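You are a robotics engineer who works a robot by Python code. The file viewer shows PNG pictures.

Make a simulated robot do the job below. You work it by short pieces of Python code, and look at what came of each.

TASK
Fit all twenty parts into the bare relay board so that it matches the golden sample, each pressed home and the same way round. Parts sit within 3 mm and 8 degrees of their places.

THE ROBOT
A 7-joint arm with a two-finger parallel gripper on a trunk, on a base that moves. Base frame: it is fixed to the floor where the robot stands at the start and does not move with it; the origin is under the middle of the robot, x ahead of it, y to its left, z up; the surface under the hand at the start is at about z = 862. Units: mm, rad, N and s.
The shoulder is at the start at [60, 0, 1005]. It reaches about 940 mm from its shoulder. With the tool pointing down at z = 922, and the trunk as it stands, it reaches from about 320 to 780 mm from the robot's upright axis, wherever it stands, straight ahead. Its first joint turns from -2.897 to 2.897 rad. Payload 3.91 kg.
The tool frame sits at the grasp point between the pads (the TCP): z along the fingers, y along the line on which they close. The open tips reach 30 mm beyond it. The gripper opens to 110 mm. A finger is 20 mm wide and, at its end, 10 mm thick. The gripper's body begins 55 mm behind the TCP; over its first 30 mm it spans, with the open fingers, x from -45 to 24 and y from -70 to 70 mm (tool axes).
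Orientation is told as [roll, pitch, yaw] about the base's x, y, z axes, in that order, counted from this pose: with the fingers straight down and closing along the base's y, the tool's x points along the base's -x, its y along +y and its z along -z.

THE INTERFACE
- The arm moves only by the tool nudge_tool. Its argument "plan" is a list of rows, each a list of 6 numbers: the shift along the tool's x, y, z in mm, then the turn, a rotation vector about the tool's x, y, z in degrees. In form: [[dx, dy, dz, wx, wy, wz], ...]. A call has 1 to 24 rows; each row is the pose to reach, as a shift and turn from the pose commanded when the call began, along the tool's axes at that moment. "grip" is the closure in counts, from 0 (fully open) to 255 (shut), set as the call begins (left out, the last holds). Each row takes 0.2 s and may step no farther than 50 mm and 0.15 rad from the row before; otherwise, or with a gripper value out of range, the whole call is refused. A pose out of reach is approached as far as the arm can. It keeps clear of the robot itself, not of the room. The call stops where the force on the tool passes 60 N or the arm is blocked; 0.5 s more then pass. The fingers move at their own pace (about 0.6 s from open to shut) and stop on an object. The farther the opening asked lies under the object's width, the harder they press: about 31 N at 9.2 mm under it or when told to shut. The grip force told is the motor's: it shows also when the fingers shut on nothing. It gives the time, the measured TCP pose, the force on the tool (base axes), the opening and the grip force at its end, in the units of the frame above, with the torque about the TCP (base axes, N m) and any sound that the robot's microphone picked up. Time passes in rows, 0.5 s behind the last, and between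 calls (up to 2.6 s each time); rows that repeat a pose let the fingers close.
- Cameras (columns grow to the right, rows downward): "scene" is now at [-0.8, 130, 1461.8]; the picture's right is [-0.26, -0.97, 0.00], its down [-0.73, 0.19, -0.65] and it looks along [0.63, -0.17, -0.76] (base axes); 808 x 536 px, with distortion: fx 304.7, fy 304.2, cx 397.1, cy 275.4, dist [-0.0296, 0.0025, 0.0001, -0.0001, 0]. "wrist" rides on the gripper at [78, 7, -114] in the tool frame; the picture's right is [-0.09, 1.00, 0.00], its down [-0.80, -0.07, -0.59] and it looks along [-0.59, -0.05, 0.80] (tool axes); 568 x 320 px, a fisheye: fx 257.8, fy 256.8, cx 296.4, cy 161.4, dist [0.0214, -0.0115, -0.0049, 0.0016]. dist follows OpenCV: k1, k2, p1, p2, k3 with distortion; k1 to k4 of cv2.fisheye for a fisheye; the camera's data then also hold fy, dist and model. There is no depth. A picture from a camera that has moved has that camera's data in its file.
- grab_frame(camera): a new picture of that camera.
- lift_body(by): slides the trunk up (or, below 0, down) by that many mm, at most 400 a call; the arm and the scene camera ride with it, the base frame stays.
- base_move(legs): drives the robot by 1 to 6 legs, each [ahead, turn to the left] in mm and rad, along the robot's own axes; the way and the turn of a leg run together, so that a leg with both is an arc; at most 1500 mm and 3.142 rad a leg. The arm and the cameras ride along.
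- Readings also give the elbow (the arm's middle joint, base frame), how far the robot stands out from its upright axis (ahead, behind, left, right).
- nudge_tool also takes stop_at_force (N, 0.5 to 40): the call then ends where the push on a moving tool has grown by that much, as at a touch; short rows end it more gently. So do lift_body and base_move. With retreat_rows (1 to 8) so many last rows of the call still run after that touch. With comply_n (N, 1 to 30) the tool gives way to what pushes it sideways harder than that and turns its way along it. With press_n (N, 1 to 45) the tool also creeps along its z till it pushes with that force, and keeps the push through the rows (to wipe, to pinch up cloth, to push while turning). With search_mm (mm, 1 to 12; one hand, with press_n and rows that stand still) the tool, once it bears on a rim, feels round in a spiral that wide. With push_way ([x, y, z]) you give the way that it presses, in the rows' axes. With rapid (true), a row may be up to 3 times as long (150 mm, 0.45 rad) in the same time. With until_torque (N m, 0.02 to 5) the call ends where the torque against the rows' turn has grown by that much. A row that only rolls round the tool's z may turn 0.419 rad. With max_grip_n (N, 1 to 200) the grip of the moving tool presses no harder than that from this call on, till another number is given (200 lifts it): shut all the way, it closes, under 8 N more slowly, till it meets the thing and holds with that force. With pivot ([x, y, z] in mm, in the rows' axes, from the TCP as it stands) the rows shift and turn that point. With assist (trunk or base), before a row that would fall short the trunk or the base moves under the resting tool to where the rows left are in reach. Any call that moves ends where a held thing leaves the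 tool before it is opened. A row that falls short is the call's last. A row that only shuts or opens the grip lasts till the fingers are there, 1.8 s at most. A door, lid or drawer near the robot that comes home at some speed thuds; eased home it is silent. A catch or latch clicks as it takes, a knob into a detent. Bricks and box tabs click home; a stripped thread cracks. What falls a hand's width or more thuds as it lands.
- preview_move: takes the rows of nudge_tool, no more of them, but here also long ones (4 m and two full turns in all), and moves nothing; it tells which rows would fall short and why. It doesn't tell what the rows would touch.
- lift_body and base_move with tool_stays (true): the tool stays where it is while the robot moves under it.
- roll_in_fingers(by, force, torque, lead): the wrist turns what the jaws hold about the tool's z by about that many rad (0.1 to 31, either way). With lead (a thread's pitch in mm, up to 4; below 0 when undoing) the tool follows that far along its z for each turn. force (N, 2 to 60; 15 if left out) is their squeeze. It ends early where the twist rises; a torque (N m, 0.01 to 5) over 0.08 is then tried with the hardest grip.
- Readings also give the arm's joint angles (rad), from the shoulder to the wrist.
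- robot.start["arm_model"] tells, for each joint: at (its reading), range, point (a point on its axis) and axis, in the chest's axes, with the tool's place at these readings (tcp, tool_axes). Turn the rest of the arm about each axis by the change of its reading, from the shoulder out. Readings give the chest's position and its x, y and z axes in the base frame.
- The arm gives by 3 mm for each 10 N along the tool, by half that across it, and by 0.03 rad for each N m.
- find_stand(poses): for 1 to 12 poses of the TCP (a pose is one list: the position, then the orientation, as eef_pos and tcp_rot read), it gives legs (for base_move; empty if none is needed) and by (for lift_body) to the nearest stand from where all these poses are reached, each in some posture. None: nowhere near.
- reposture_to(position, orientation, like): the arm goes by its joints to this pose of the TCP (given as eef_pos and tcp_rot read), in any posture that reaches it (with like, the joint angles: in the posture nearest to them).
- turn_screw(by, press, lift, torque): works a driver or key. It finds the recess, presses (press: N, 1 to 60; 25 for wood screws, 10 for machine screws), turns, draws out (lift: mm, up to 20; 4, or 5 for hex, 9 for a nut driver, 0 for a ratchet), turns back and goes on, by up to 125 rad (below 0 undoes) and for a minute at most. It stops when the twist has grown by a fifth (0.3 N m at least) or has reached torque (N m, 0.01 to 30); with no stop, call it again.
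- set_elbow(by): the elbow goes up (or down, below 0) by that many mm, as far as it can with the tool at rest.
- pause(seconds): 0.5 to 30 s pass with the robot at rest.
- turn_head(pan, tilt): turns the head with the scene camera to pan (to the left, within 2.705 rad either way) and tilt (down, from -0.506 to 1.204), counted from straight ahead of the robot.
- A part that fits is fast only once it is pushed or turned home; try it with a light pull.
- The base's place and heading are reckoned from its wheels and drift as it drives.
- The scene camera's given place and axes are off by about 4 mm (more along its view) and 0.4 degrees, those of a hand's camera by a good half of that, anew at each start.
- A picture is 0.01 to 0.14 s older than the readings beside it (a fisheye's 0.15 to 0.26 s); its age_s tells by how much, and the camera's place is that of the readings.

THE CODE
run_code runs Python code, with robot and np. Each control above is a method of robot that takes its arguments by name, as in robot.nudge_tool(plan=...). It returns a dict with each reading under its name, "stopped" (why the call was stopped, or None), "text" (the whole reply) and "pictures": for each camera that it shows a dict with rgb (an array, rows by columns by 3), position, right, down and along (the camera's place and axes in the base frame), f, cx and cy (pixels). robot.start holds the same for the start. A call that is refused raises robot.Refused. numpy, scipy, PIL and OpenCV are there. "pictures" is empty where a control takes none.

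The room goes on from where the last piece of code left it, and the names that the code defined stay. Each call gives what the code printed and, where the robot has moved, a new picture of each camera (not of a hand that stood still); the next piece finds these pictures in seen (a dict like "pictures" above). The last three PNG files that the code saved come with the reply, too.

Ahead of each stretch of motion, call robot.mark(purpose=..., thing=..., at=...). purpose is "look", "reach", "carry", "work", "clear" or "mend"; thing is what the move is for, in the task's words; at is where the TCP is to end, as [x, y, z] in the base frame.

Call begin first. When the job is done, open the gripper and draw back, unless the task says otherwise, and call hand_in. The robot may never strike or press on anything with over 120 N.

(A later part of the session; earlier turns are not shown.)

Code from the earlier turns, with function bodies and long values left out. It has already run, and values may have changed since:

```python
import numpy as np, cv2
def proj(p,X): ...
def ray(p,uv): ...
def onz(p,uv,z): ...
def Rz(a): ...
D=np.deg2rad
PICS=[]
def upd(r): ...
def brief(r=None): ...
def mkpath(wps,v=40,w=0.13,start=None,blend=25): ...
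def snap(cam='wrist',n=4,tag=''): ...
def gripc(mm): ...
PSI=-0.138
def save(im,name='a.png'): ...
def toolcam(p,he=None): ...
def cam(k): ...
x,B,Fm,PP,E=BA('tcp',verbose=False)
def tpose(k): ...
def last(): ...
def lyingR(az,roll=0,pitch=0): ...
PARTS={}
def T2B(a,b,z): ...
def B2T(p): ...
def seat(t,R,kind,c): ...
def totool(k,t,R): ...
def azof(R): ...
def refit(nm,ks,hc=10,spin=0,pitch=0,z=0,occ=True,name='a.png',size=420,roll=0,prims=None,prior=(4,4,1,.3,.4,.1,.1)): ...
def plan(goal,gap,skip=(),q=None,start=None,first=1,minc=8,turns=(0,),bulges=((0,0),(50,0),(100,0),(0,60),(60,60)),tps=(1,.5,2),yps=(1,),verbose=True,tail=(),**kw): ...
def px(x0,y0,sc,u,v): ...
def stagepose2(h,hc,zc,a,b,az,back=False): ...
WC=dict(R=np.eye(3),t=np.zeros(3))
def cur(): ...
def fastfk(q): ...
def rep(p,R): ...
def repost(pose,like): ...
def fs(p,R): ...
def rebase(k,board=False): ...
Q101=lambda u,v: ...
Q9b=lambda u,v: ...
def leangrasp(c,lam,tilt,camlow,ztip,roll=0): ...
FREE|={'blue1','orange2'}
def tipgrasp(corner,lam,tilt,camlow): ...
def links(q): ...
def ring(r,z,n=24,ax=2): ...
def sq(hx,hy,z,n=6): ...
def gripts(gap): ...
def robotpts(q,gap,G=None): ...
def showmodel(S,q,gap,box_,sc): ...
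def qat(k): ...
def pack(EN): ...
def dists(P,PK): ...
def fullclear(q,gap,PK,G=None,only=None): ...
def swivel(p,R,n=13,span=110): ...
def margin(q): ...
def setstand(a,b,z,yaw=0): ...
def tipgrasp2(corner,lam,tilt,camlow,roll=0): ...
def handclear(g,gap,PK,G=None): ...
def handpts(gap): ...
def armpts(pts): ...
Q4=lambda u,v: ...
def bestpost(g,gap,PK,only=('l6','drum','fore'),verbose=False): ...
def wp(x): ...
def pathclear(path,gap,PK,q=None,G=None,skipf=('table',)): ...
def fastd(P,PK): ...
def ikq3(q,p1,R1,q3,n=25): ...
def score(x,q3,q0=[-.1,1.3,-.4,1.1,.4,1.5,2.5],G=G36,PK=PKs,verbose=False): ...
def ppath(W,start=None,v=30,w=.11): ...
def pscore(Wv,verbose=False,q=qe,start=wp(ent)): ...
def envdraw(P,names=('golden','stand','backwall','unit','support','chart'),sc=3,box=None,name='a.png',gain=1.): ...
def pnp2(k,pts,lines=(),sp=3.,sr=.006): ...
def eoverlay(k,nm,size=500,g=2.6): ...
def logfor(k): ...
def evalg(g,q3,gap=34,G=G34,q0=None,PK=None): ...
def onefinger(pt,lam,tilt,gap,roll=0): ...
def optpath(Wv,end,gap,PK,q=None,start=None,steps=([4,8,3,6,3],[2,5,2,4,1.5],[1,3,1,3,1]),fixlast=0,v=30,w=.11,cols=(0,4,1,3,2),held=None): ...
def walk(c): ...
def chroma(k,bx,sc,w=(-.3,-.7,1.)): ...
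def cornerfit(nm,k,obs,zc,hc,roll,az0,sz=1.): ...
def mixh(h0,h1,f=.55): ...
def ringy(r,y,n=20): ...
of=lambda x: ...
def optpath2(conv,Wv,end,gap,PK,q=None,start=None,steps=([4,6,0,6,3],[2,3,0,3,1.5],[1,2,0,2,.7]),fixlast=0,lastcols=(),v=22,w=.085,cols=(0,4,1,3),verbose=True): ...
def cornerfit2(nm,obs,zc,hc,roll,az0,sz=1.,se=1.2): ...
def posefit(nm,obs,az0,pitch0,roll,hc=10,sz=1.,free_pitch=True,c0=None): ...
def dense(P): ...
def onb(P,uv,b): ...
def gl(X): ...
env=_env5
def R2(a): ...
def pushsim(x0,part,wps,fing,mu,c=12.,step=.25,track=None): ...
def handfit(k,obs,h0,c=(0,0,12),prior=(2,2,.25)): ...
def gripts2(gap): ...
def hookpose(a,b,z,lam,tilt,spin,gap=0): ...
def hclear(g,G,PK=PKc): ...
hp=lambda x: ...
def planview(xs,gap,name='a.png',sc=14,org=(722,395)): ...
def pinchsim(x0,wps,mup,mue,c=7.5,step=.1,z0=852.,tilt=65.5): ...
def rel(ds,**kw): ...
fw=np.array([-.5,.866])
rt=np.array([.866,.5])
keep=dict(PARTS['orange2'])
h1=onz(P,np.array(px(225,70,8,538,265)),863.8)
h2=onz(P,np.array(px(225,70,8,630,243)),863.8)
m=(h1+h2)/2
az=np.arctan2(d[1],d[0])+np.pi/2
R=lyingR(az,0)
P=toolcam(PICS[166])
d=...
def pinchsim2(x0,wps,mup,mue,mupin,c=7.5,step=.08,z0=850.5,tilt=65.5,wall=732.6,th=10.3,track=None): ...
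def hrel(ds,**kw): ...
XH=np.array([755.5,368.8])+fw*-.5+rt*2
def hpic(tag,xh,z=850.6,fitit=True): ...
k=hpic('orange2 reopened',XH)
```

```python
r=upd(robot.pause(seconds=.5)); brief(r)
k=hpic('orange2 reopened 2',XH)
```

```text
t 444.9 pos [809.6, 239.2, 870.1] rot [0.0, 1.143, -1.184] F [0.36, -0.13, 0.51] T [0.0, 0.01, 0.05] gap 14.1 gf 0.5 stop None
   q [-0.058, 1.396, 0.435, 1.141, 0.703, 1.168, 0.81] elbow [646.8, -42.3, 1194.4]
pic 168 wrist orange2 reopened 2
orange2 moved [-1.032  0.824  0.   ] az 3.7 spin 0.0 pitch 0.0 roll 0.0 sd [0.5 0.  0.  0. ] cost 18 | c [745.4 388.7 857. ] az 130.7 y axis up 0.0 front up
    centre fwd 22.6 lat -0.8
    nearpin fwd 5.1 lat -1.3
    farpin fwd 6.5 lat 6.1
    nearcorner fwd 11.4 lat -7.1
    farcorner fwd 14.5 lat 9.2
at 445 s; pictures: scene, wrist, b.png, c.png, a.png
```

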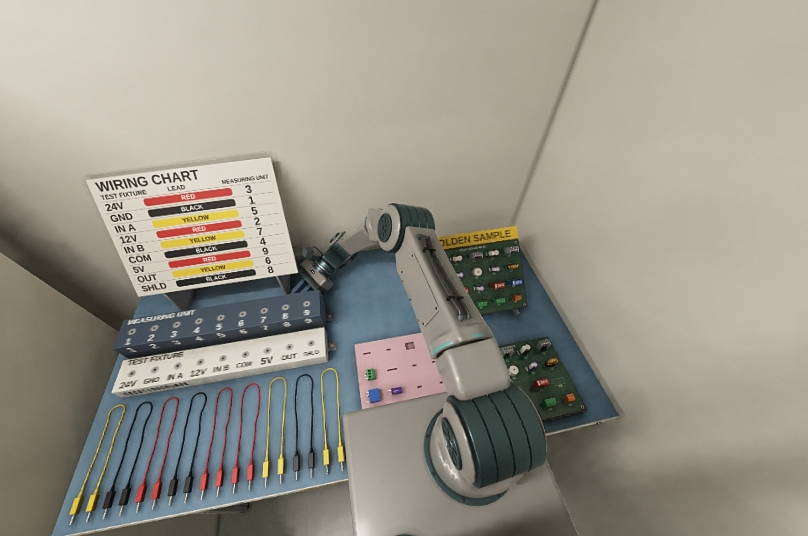

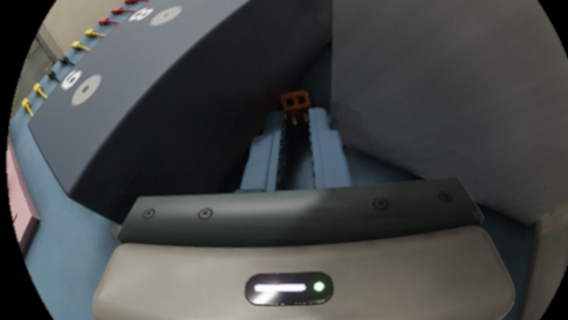

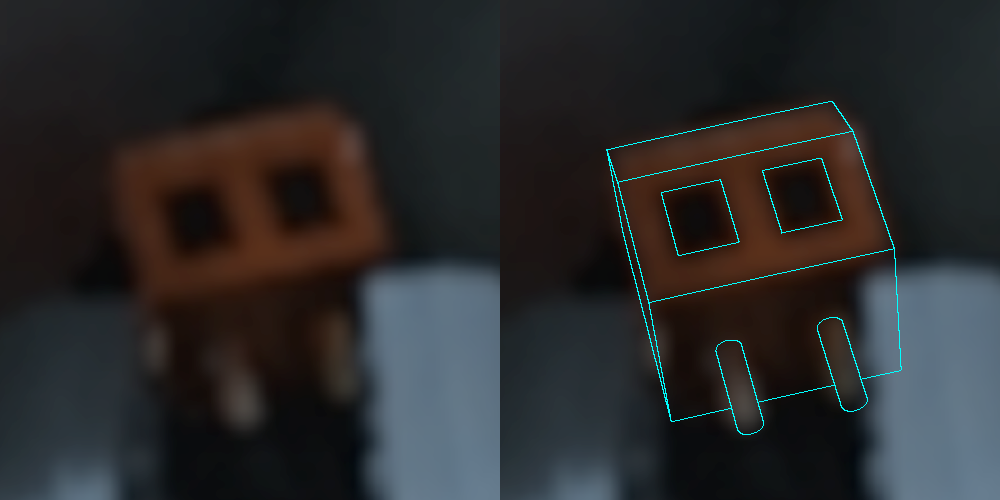

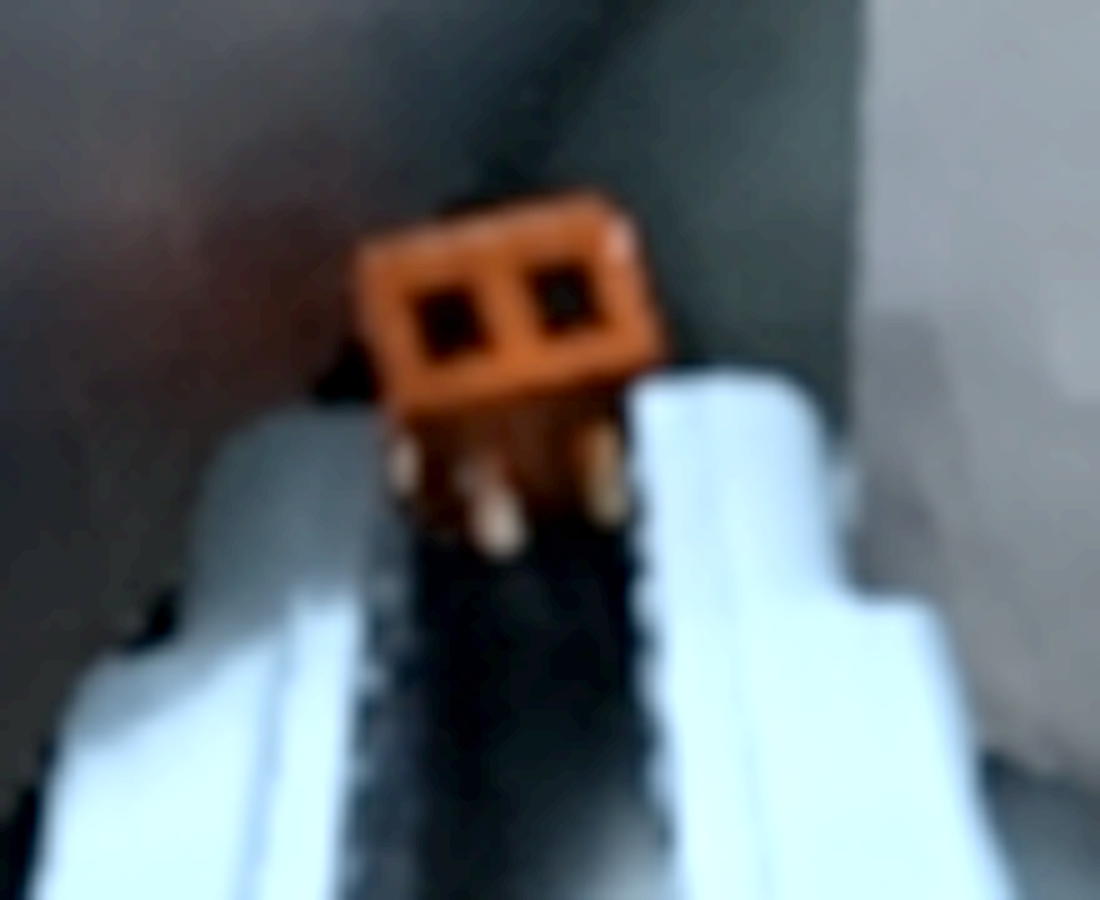

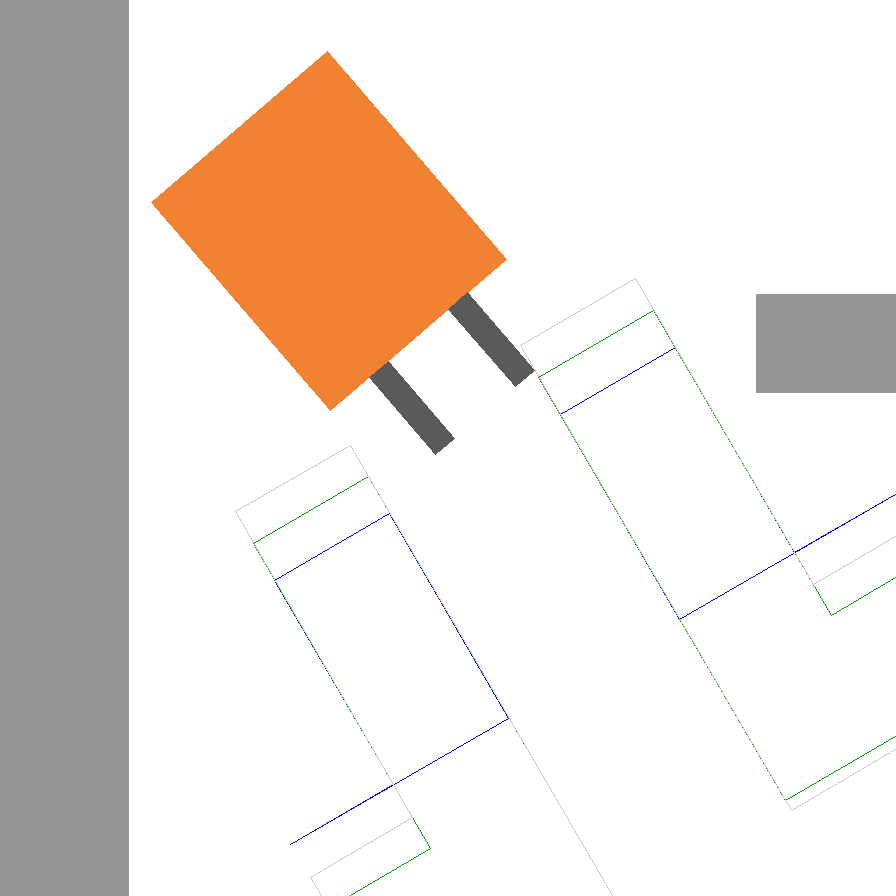

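```python
Q=PARTS['orange2']; c=B2T(Q['t']+Q['R']@[0,0,9.8]); x0=(c[0],c[1],azof(Q['R']))
for seq in ([(0,0),(.5,1.1),(5.4,1.1),(5.7,-.6),(6.6,-1.6)],[(0,0),(.5,1.1),(5.4,1.1),(5.8,-1),(6.7,-3)]):
  for err in((0,0),(.8,0),(-.8,0),(0,-.6)):
    W=[[*(XH+fw*(f_+err[0])+rt*(r_+err[1])),-60,14.1] for f_,r_ in seq]; W.append(W[-1][:3]+[7])
    for mu in((1,.3,1),(.3,.3,.1)):
        tr=[]; o=pinchsim2(x0,W,*mu,z0=850.6,track=tr,step=.12); print(seq[-1],err,mu,tr[3] if len(tr)>3 else tr,'->',o)
G14=gripts2(14.1)
print(hclear(hp([*(XH+fw*6.6+rt*1.1),850.6,-60,65.5]),G14,pack(env(('orange2',))))[:6])
print(hclear(hp([*(XH+fw*6.6-rt*3),850.6,-60,65.5]),G14,pack(env(('orange2',))))[:6])
```

```text
(6.6, -1.6) (0, 0) (1, 0.3, 1) [745.1, 388.6, 126.7] -> [745.2, 388.8, 127.0, 13.2, 16.4]
(6.6, -1.6) (0, 0) (0.3, 0.3, 0.1) [745.2, 388.5, 126.5] -> [746.5, 388.6, 121.8, 12.9, 15.6]
(6.6, -1.6) (0.8, 0) (1, 0.3, 1) [745.1, 389.2, 125.7] -> [745.2, 389.5, 125.7, 12.9, 16.2]
(6.6, -1.6) (0.8, 0) (0.3, 0.3, 0.1) [745.2, 389.2, 125.6] -> [746.1, 389.4, 122.2, 12.7, 15.6]
(6.6, -1.6) (-0.8, 0) (1, 0.3, 1) [745.1, 388.5, 126.9] -> [744.7, 388.5, 120.7, 8.9, 17.2]
(6.6, -1.6) (-0.8, 0) (0.3, 0.3, 0.1) [745.3, 388.4, 126.7] -> [744.8, 388.3, 121.1, 8.9, 16.9]
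(6.6, -1.6) (0, -0.6) (1, 0.3, 1) [745.0, 388.5, 125.0] -> [745.1, 388.7, 124.8, 12.9, 16.4]
(6.6, -1.6) (0, -0.6) (0.3, 0.3, 0.1) [745.1, 388.4, 124.8] -> [746.1, 388.6, 121.1, 12.7, 15.7]
(6.7, -3) (0, 0) (1, 0.3, 1) [744.9, 388.6, 122.5] -> [744.4, 388.7, 116.0, 9.1, 16.6]
(6.7, -3) (0, 0) (0.3, 0.3, 0.1) [745.0, 388.4, 122.4] -> [744.4, 388.4, 116.8, 8.9, 16.3]
(6.7, -3) (0.8, 0) (1, 0.3, 1) [744.8, 389.2, 121.6] -> [744.2, 388.9, 115.1, 9.6, 16.1]
(6.7, -3) (0.8, 0) (0.3, 0.3, 0.1) [744.9, 389.1, 121.5] -> [744.2, 388.9, 115.4, 9.6, 16.1]
(6.7, -3) (-0.8, 0) (1, 0.3, 1) [744.9, 388.4, 122.8] -> [744.4, 388.6, 116.3, 8.9, 17.3]
(6.7, -3) (-0.8, 0) (0.3, 0.3, 0.1) [745.0, 388.3, 122.6] -> [744.4, 388.2, 117.1, 8.9, 16.9]
(6.7, -3) (0, -0.6) (1, 0.3, 1) [744.8, 388.5, 120.9] -> [744.2, 388.6, 114.6, 9.1, 16.6]
(6.7, -3) (0, -0.6) (0.3, 0.3, 0.1) [744.9, 388.3, 120.7] -> [744.1, 388.0, 114.8, 9.6, 16.1]
[(-0.4, 'finger', 'support'), (1.0, 'cam', 'chart'), (4.0, 'body', 'table'), (5.2, 'finger', 'unit'), (7.1, 'body', 'unit'), (28.1, 'body', 'support')]
[(0.7, 'cam', 'chart'), (1.6, 'finger', 'unit'), (1.7, 'finger', 'support'), (3.5, 'body', 'unit'), (4.0, 'body', 'table'), (30.2, 'body', 'support')]
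at 445 s; pictures: none, as the robot has not moved
```

```python
S=snap('scene',n=16,tag='deep'); ks=last()
S2=dict(S)
for key in('right','down','along'): S2[key]=WC['R']@np.array(S[key])
S2['position']=WC['R']@np.array(S['position'])+WC['t']
b=(275,225,355,300); sc=12
im=cv2.resize(S['rgb'][b[1]:b[3],b[0]:b[2]],None,fx=sc,fy=sc,interpolation=cv2.INTER_CUBIC); im=np.clip((im/255.)**.7*255*1.3,0,255).astype(np.uint8); im0=im.copy()
def wire(lo,hi,f,col):
    lo=np.array(lo,float); hi=np.array(hi,float); c=(lo+hi)/2; h=(hi-lo)/2
    for ax in range(3):
        for s1 in(-1,1):
            for s2 in(-1,1):
                v=np.zeros((30,3)); v[:,ax]=np.linspace(-1,1,30); v[:,(ax+1)%3]=s1; v[:,(ax+2)%3]=s2
                u=proj(S2,np.array([f(x) for x in c+v*h])); cv2.polylines(im,[((u-b[:2]+.5)*sc).astype(np.int32)],False,col,1)
t,R=tpose(168)
wire([66,-9,-140],[100,23,-104],lambda x:t+R@x,(255,0,0)); wire([-24,-56,-108],[24,56,-55],lambda x:t+R@x,(0,255,0))
for nm,c,h,Rb in env():
    if nm in('chart','unit'): wire(-h,h,lambda x:T2B(*(c+Rb@x)),(255,255,0))
save(np.hstack([im0,im]),'a.png')
```

```text
pic 169 scene deep
at 445 s; pictures: a.png
```

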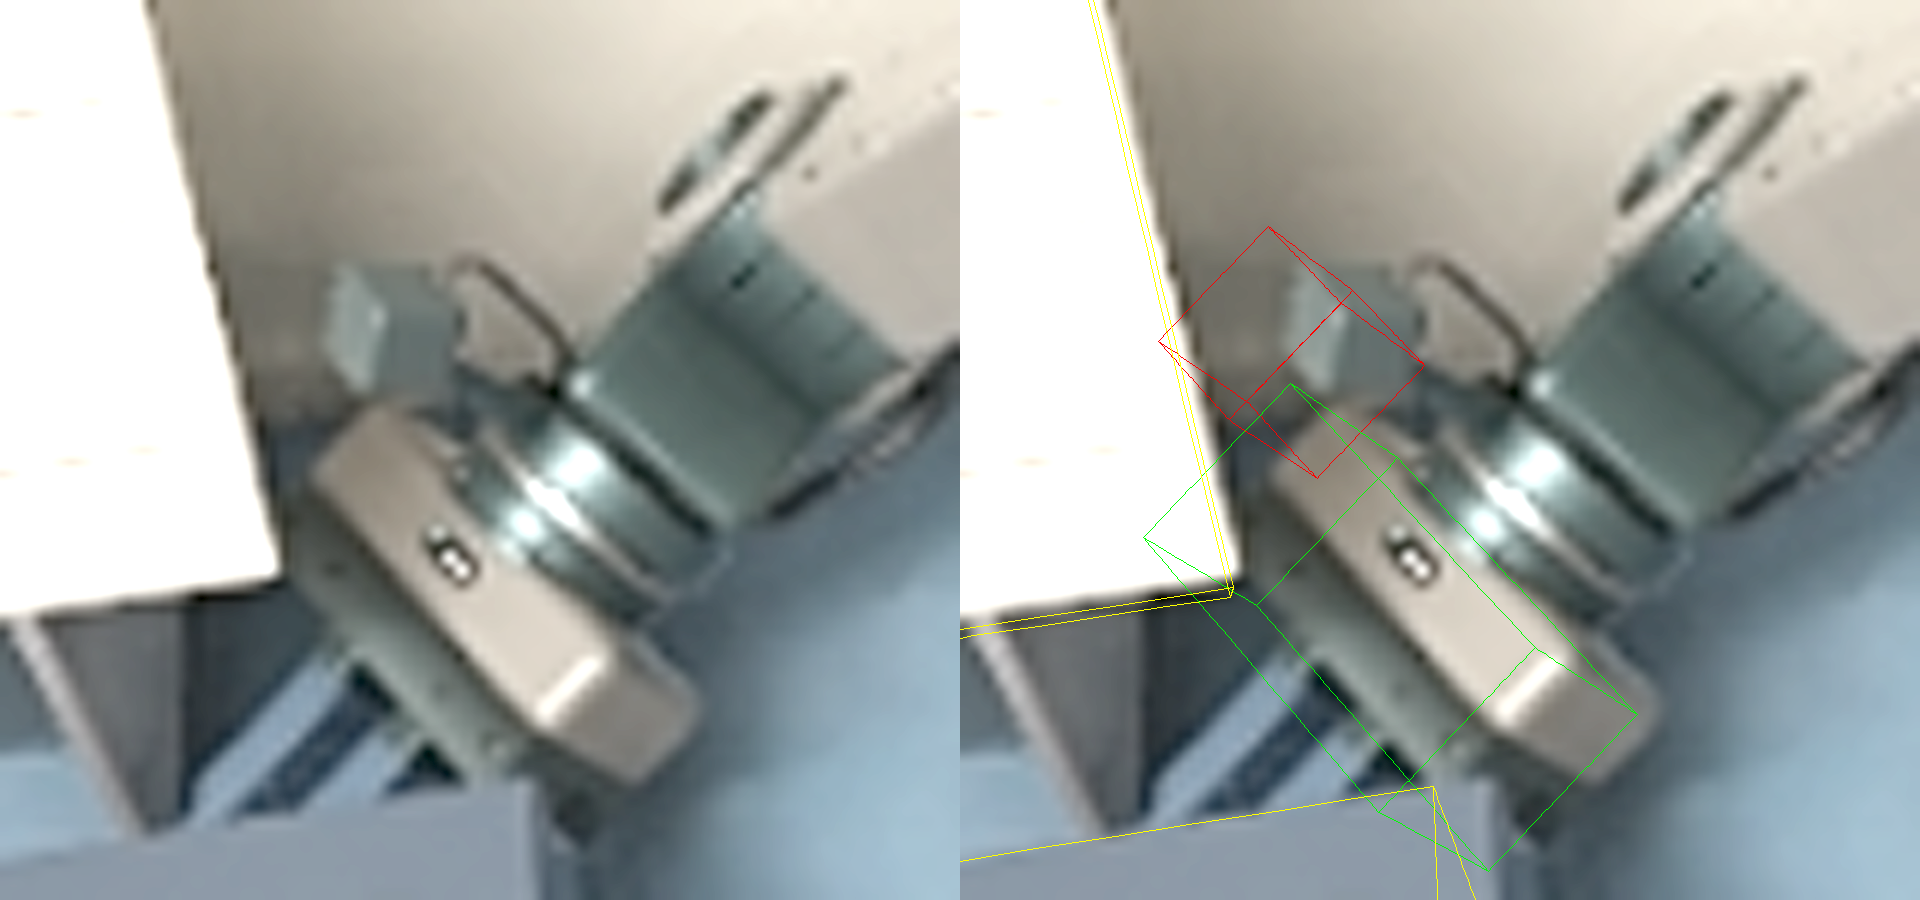

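```python
r=hrel([(0,1.3,0),(1.5,1.3,0),(3.4,1.3,0),(5,1.2,0),(5,1.2,0),(5,1.2,0),(5,1.2,0)],stop_at_force=5)
print('force in table axes',(Rz(PSI).T@np.array(r.get('mean force',r['force']))).round(2))
XH=XH+fw*5+rt*1.2
k=hpic('orange2 beside far pin',XH)
```

```text
t 446.5 pos [808.7, 245.4, 871.3] rot [-0.002, 1.142, -1.184] F [0.37, -0.69, 0.71] T [0.01, 0.01, 0.02] gap 14.1 gf 0.1 stop None
   q [-0.065, 1.396, 0.436, 1.14, 0.707, 1.162, 0.813] elbow [643.6, -37.8, 1193.6]
   >> joints allow a turn about the tool's z of: [2.269, -4.538]
force in table axes [ 0.46 -0.63  0.71]
pic 170 wrist orange2 beside far pin
orange2 moved [-0.446 -0.317  0.   ] az -1.1 spin 0.0 pitch 0.0 roll 0.0 sd [0.8 0.  0.  0. ] cost 19 | c [745.  388.3 857. ] az 129.6 y axis up 0.0 front up
    centre fwd 17.4 lat -2.5
    nearpin fwd -0.1 lat -3.4
    farpin fwd 1.2 lat 4.0
    nearcorner fwd 6.4 lat -9.1
    farcorner fwd 9.1 lat 7.3
at 447 s; pictures: scene, wrist, b.png, c.png, a.png
```

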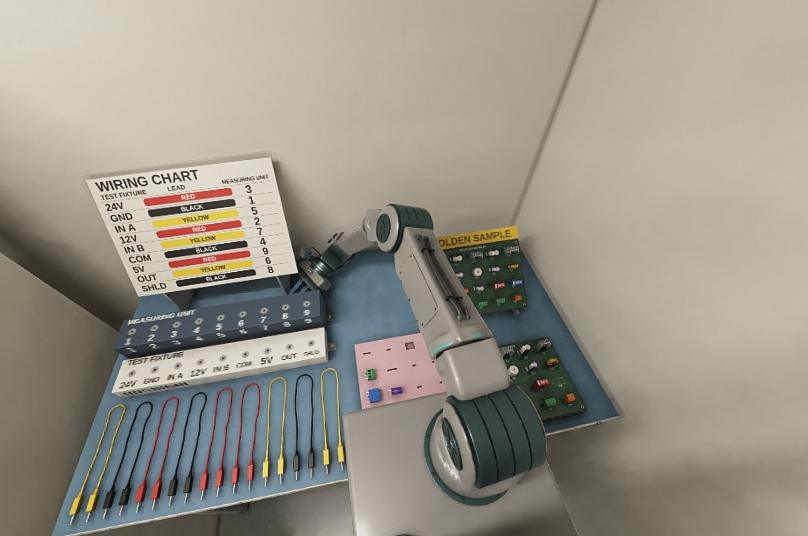

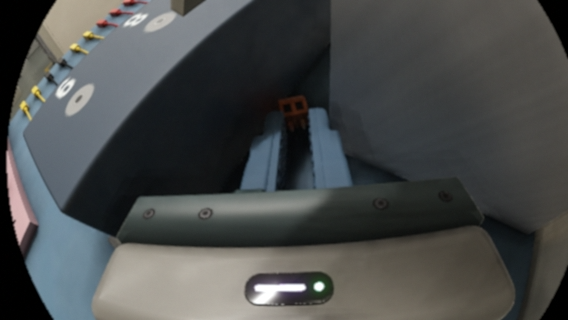

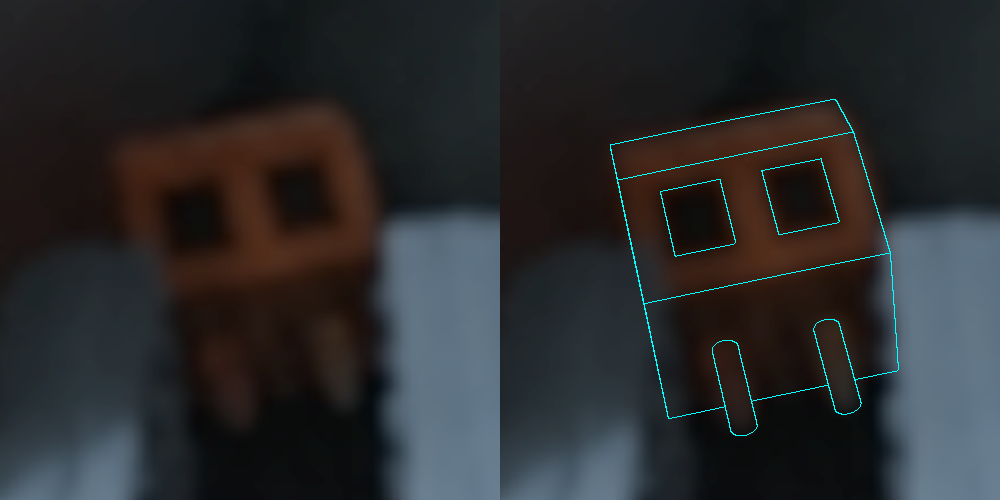

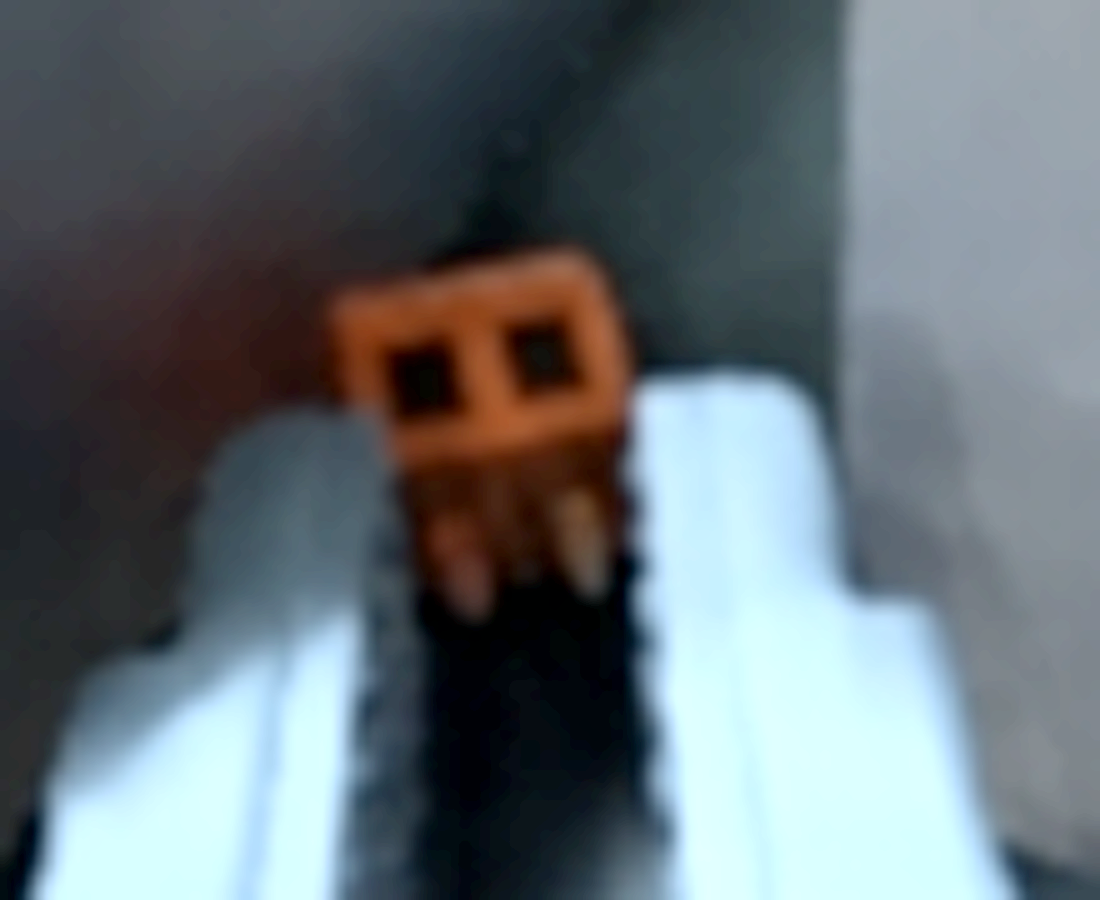

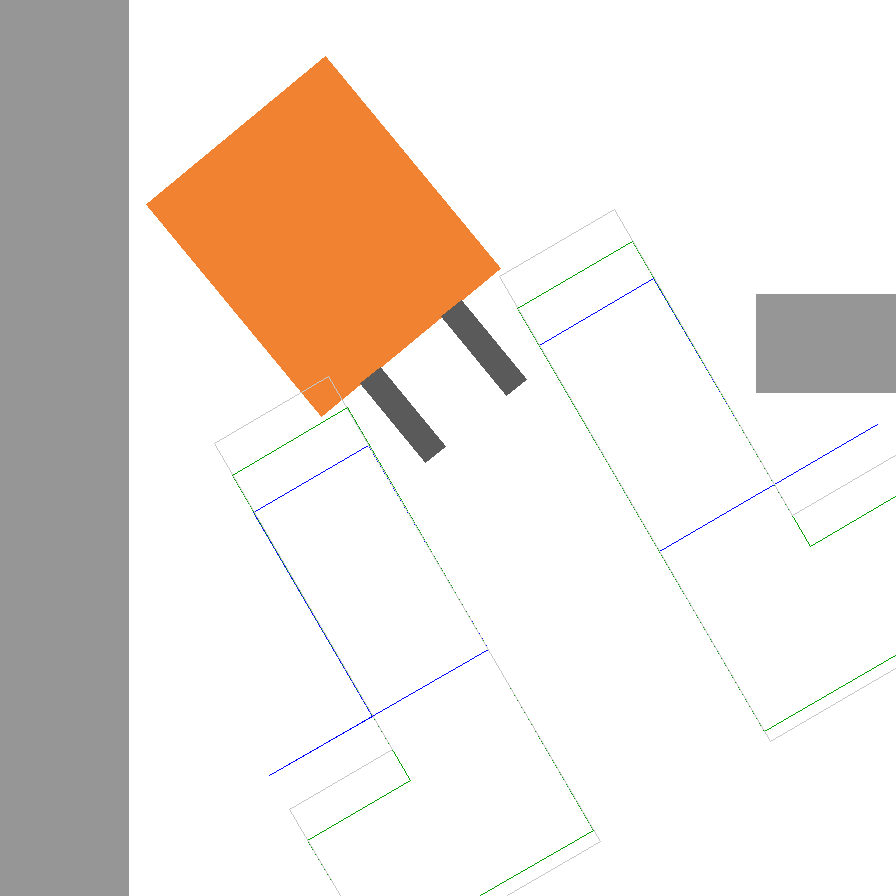

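```python
r=hrel([(0,-.3,0),(0,-1.2,0),(.2,-2.2,0),(.6,-3,0),(1.2,-3,0),(1.2,-3,0),(1.2,-3,0),(1.2,-3,0),(1.2,-3,0)],grip=gripc(10.6),stop_at_force=5)
print('force in table axes',(Rz(PSI).T@np.array(r.get('mean force',r['force']))).round(2))
XH=XH+fw*1.2-rt*3
k=hpic('orange2 in line',XH)
```

```text
t 448.5 pos [804.6, 244.6, 870.4] rot [-0.002, 1.142, -1.184] F [0.24, 0.09, -0.2] T [0.05, -0.01, 0.01] gap 10.9 gf 0.0 stop None
   q [-0.061, 1.389, 0.44, 1.162, 0.709, 1.152, 0.806] elbow [644.0, -42.6, 1200.5]
   >> joints allow a turn about the tool's z of: [2.269, -4.538]
force in table axes [ 0.23  0.12 -0.2 ]
pic 171 wrist orange2 in line
orange2 moved [-0.019 -0.255  0.   ] az -7.9 spin 0.0 pitch 0.0 roll 0.0 sd [0.6 0.  0.  0. ] cost 23 | c [745. 388. 857.] az 121.7 y axis up 0.0 front up
    centre fwd 16.0 lat 0.3
    nearpin fwd -1.2 lat -2.9
    farpin fwd -1.0 lat 4.6
    nearcorner fwd 6.0 lat -7.7
    farcorner fwd 6.4 lat 8.9
at 449 s; pictures: scene, wrist, b.png, c.png, a.png
```

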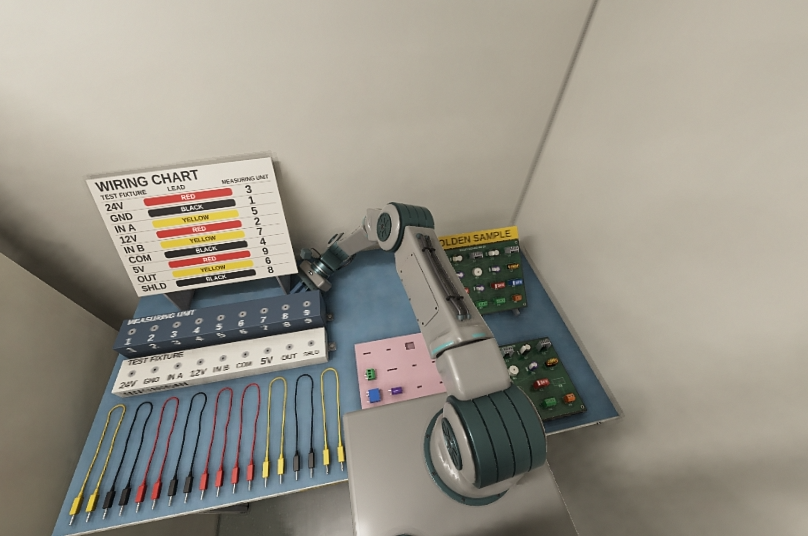

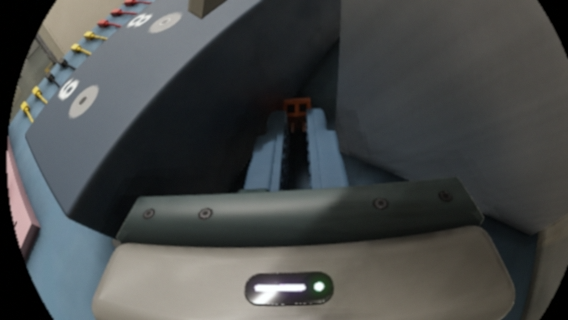

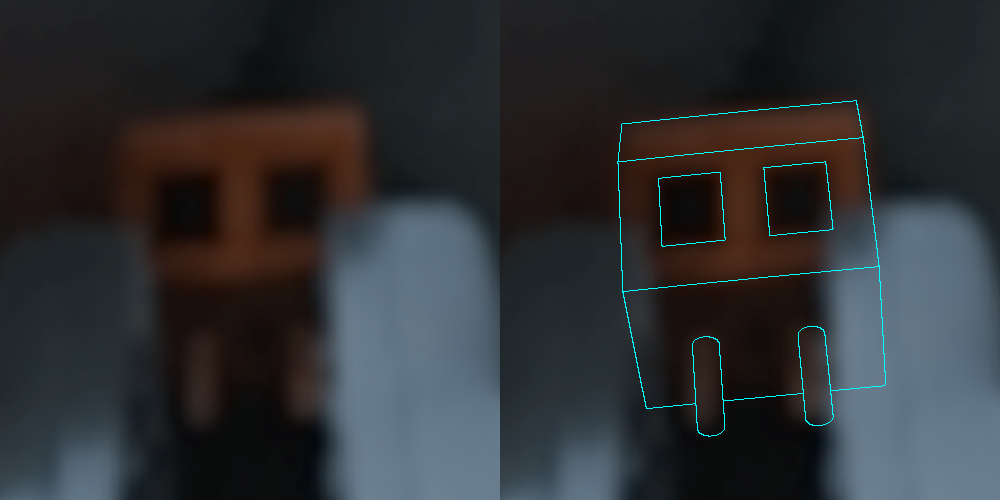

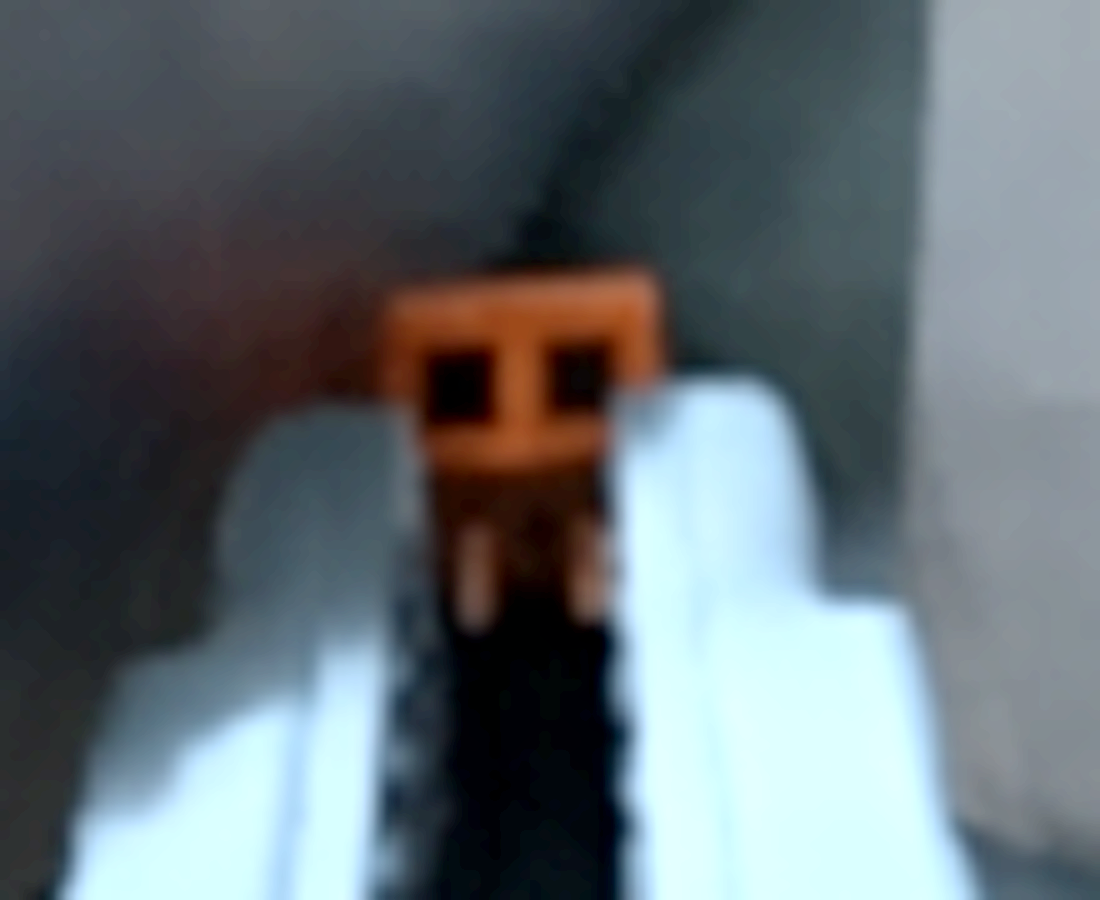

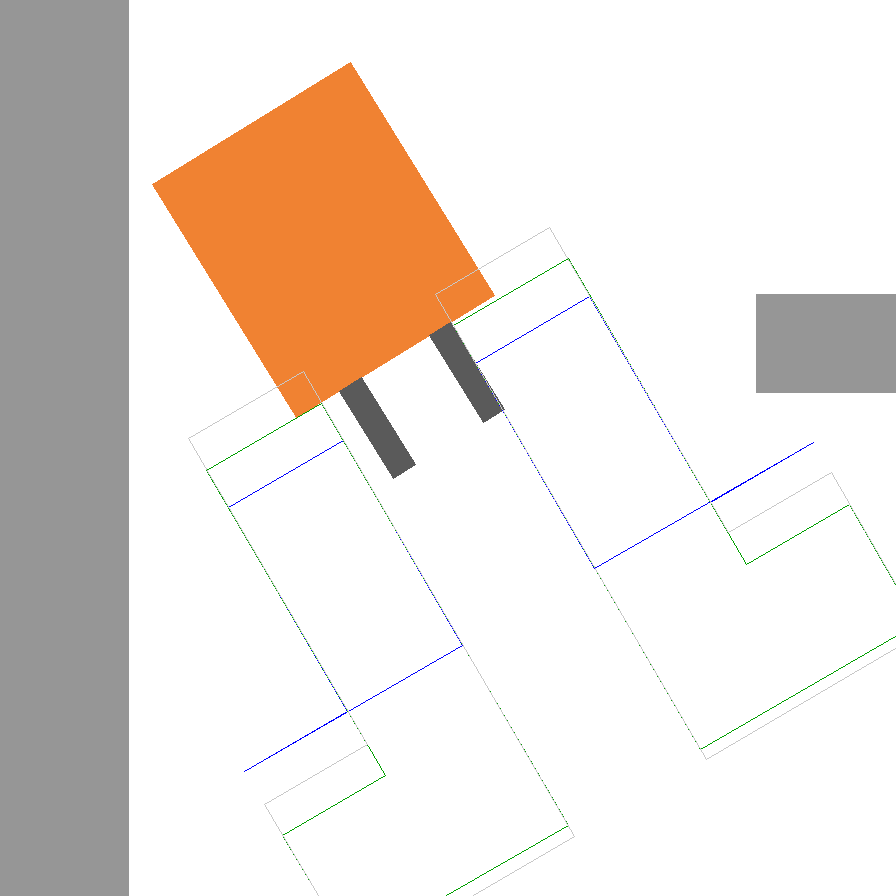

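```python
r=upd(robot.nudge_tool(plan=[[0]*6]*5,grip=gripc(7.3))); brief(r)
k=hpic('orange2 pins pinched',XH)
```

```text
t 449.7 pos [804.7, 244.6, 870.4] rot [-0.003, 1.142, -1.186] F [-0.14, -0.16, 0.37] T [-0.05, 0.02, 0.01] gap 8.2 gf 21.7 stop None
   q [-0.061, 1.389, 0.44, 1.161, 0.709, 1.154, 0.806] elbow [646.8, -40.4, 1197.8]
   >> joints allow a turn about the tool's z of: [2.269, -4.538]
pic 172 wrist orange2 pins pinched
orange2 moved [0.151 0.022 0.   ] az -3.5 spin 0.0 pitch 0.0 roll 0.0 sd [0.9 0.  0.  0. ] cost 29 | c [745.1 388.1 857. ] az 118.2 y axis up 0.0 front up
    centre fwd 16.0 lat 0.5
    nearpin fwd -1.0 lat -3.8
    farpin fwd -1.2 lat 3.7
    nearcorner fwd 6.4 lat -8.2
    farcorner fwd 5.9 lat 8.4
at 450 s; pictures: scene, wrist, b.png, c.png, a.png
```

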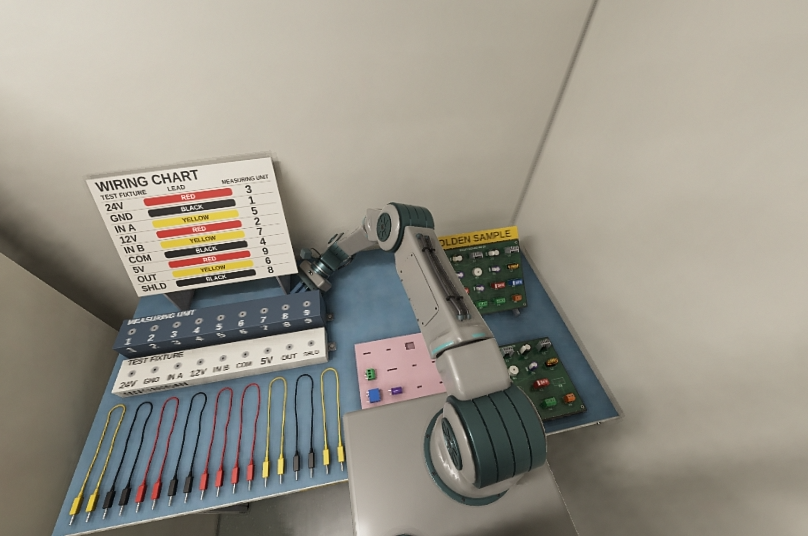

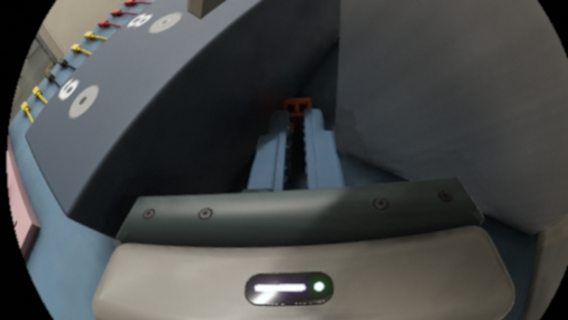

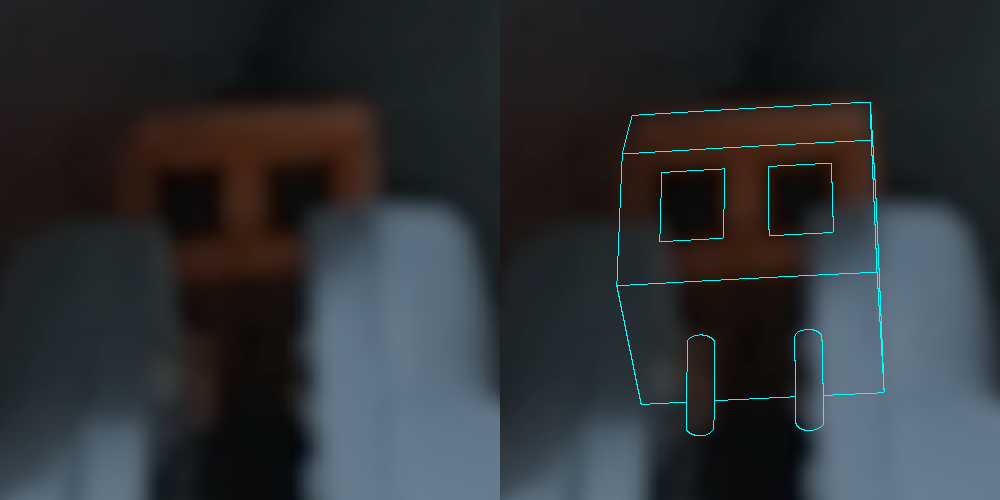

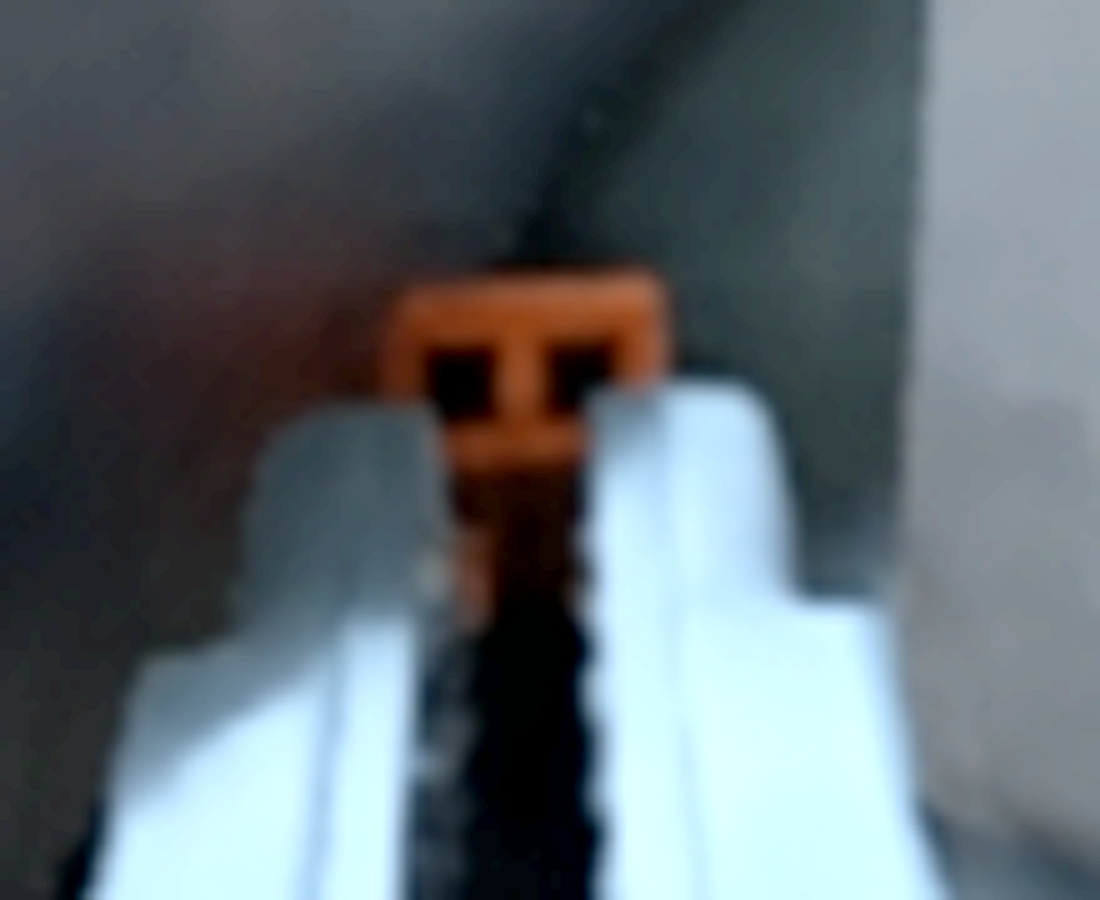

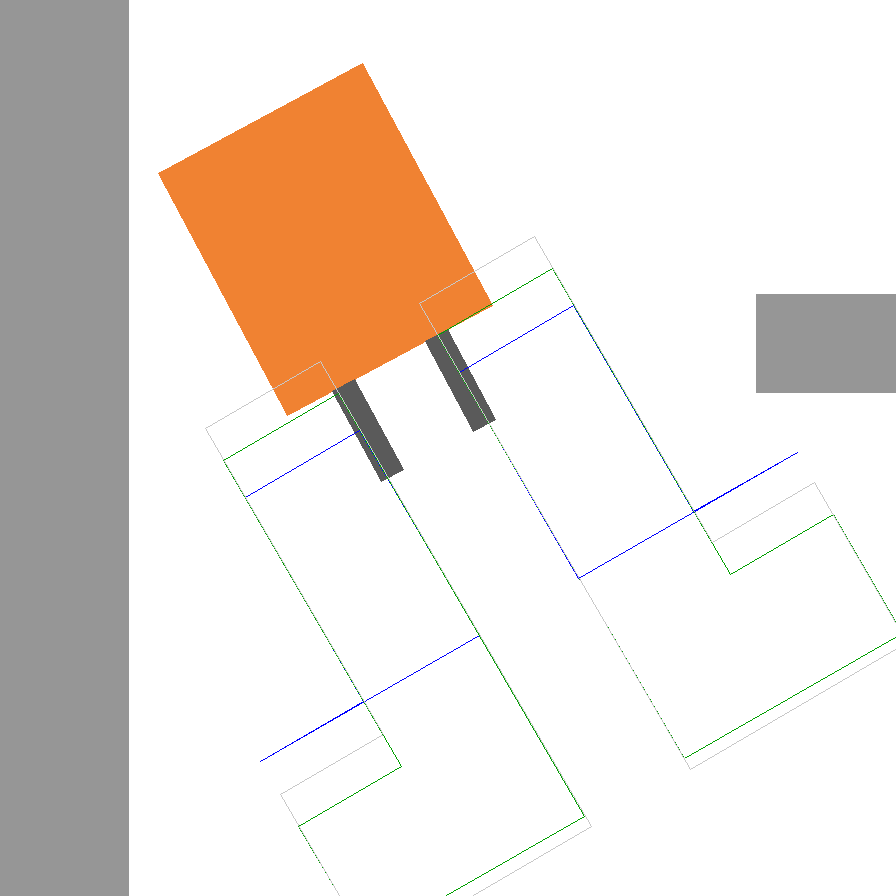

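```python
hO=totool(172,PARTS['orange2']['t'],PARTS['orange2']['R']); hO=seat(*hO,'box',(0,0,10)); print(hO[0],np.rad2deg(np.arcsin(hO[1][0,2])))
FREE.discard('orange2'); PKo=pack(env()); G9=gripts2(9)
print(XH,B2T(cur()[0]+cur()[1]@[-10,0,30]))
WO=[[761,364,852.5,-60,65.5],[766,300,857,-60,65.5],[760,240,872,-62,64]]
pO=mkpath([hp(w) for w in WO],v=26,start=tpose(172))
o=pathclear(pO,9,PKo,G=G9)
for i,x in enumerate(o): print(i,x[0],round(x[1],2))
qO=o[-1][2]
for a,b,az,turn in((535,165,90,0),(535,165,75,0),(540,110,-90,1),(540,110,-90,-1)):
    sg=stagepose2(hO,10,6.9,a,b,az)
    print('---',a,b,az,turn)
    p=plan((sg[0]+[0,0,3],sg[1]),9,q=qO,start=pO[-1],up=(0,-10,8),down=(0,0,14),ztip=900,turns=(turn,),bulges=((0,0),(-40,0),(0,60),(-40,60),(0,-50)),tps=(1,))
    oo=pathclear(p,9,PKo,q=qO,G=G9,skipf=('table','foam')); print(sorted(x[0] for x in oo)[:4])
```

```text
[-1.637  0.    32.952] 24.472268049069186
[752.823 373.836] [752.499 373.319 848.832]
0 (5.7, 'finger', 'support') 0.67
1 (7.6, 'body', 'table') 0.69
2 (9.2, 'body', 'table') 0.7
3 (12.2, 'body', 'table') 0.72
4 (15.3, 'finger', 'unit') 0.75
5 (24.0, 'finger', 'unit') 0.79
6 (27.8, 'body', 'table') 0.8
--- 535 165 90 0
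plan: turn 0 bulge (-40, 60) tp 1 yp 1 score 13.7
clear 9 rows [(2.4, 'finger', 'unit', 3), (3.5, 'finger', 'foam', 8), (6.9, 'body', 'foam', 8), (8.3, 'finger', 'fixture', 3)] arm [(21.6, 'arm', 'golden', 1)] 
   q end [ 0.836  1.206  0.527  2.408  1.164  0.52  -0.16 ] min margin 0.14 (j4) elbow [ 491. -322. 1268.] max dq 0.20
[(2.4, 'finger', 'unit'), (2.8, 'finger', 'unit'), (6.9, 'body', 'foam'), (10.0, 'finger', 'unit')]
--- 535 165 75 0
plan: turn 0 bulge (-40, 60) tp 1 yp 1 score 36.7
clear 9 rows [(3.4, 'finger', 'unit', 2), (3.5, 'finger', 'foam', 8), (6.9, 'body', 'foam', 8), (8.7, 'finger', 'fixture', 3)] arm [(19.1, 'arm', 'golden', 1)] 
   q end [ 0.985  1.316  0.552  2.547  1.767  0.48  -0.764] min margin 0.00 (j4) elbow [ 450. -360. 1227.] max dq 0.39
[(3.5, 'finger', 'unit'), (3.5, 'finger', 'unit'), (6.9, 'body', 'foam'), (10.3, 'finger', 'unit')]
--- 540 110 -90 1
plan: turn 1 bulge (-40, 0) tp 1 yp 1 score 81.1
clear 20 rows [(-20.6, 'arm', 'chart', 12), (-5.3, 'body', 'unit', 11), (-2.3, 'wrist', 'chart', 11), (-2.3, 'wrist', 'unit', 14)] arm [(-20.6, 'arm', 'chart', 12)] 
   q end [-0.556  1.113  0.369  1.971 -0.897  1.451  0.153] min margin 0.30 (j6) elbow [ 587.  128. 1299.] max dq 0.09
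[(-4.3, 'body', 'unit'), (-2.3, 'wrist', 'unit'), (-2.0, 'wrist', 'unit'), (-1.9, 'body', 'unit')]
--- 540 110 -90 -1
plan: turn -1 bulge (0, 60) tp 1 yp 1 score 291.4
clear 27 rows [(-81.5, 'arm', 'foam', 26), (-69.1, 'arm', 'table', 26), (-26.3, 'arm', 'golden', 23), (-12.7, 'arm', 'gX1', 22)] arm [(-81.5, 'arm', 'foam', 26)] 
   q end [ 0.183  2.467  1.686  1.97   3.784  3.093 -0.091] min margin -1.10 (j6) elbow [508. -70. 869.] max dq 0.48
[(-18.6, 'fore', 'table'), (-11.6, 'fore', 'table'), (-5.9, 'fore', 'foam'), (0.8, 'fore', 'golden')]
at 450 s; pictures: none, as the robot has not moved
```

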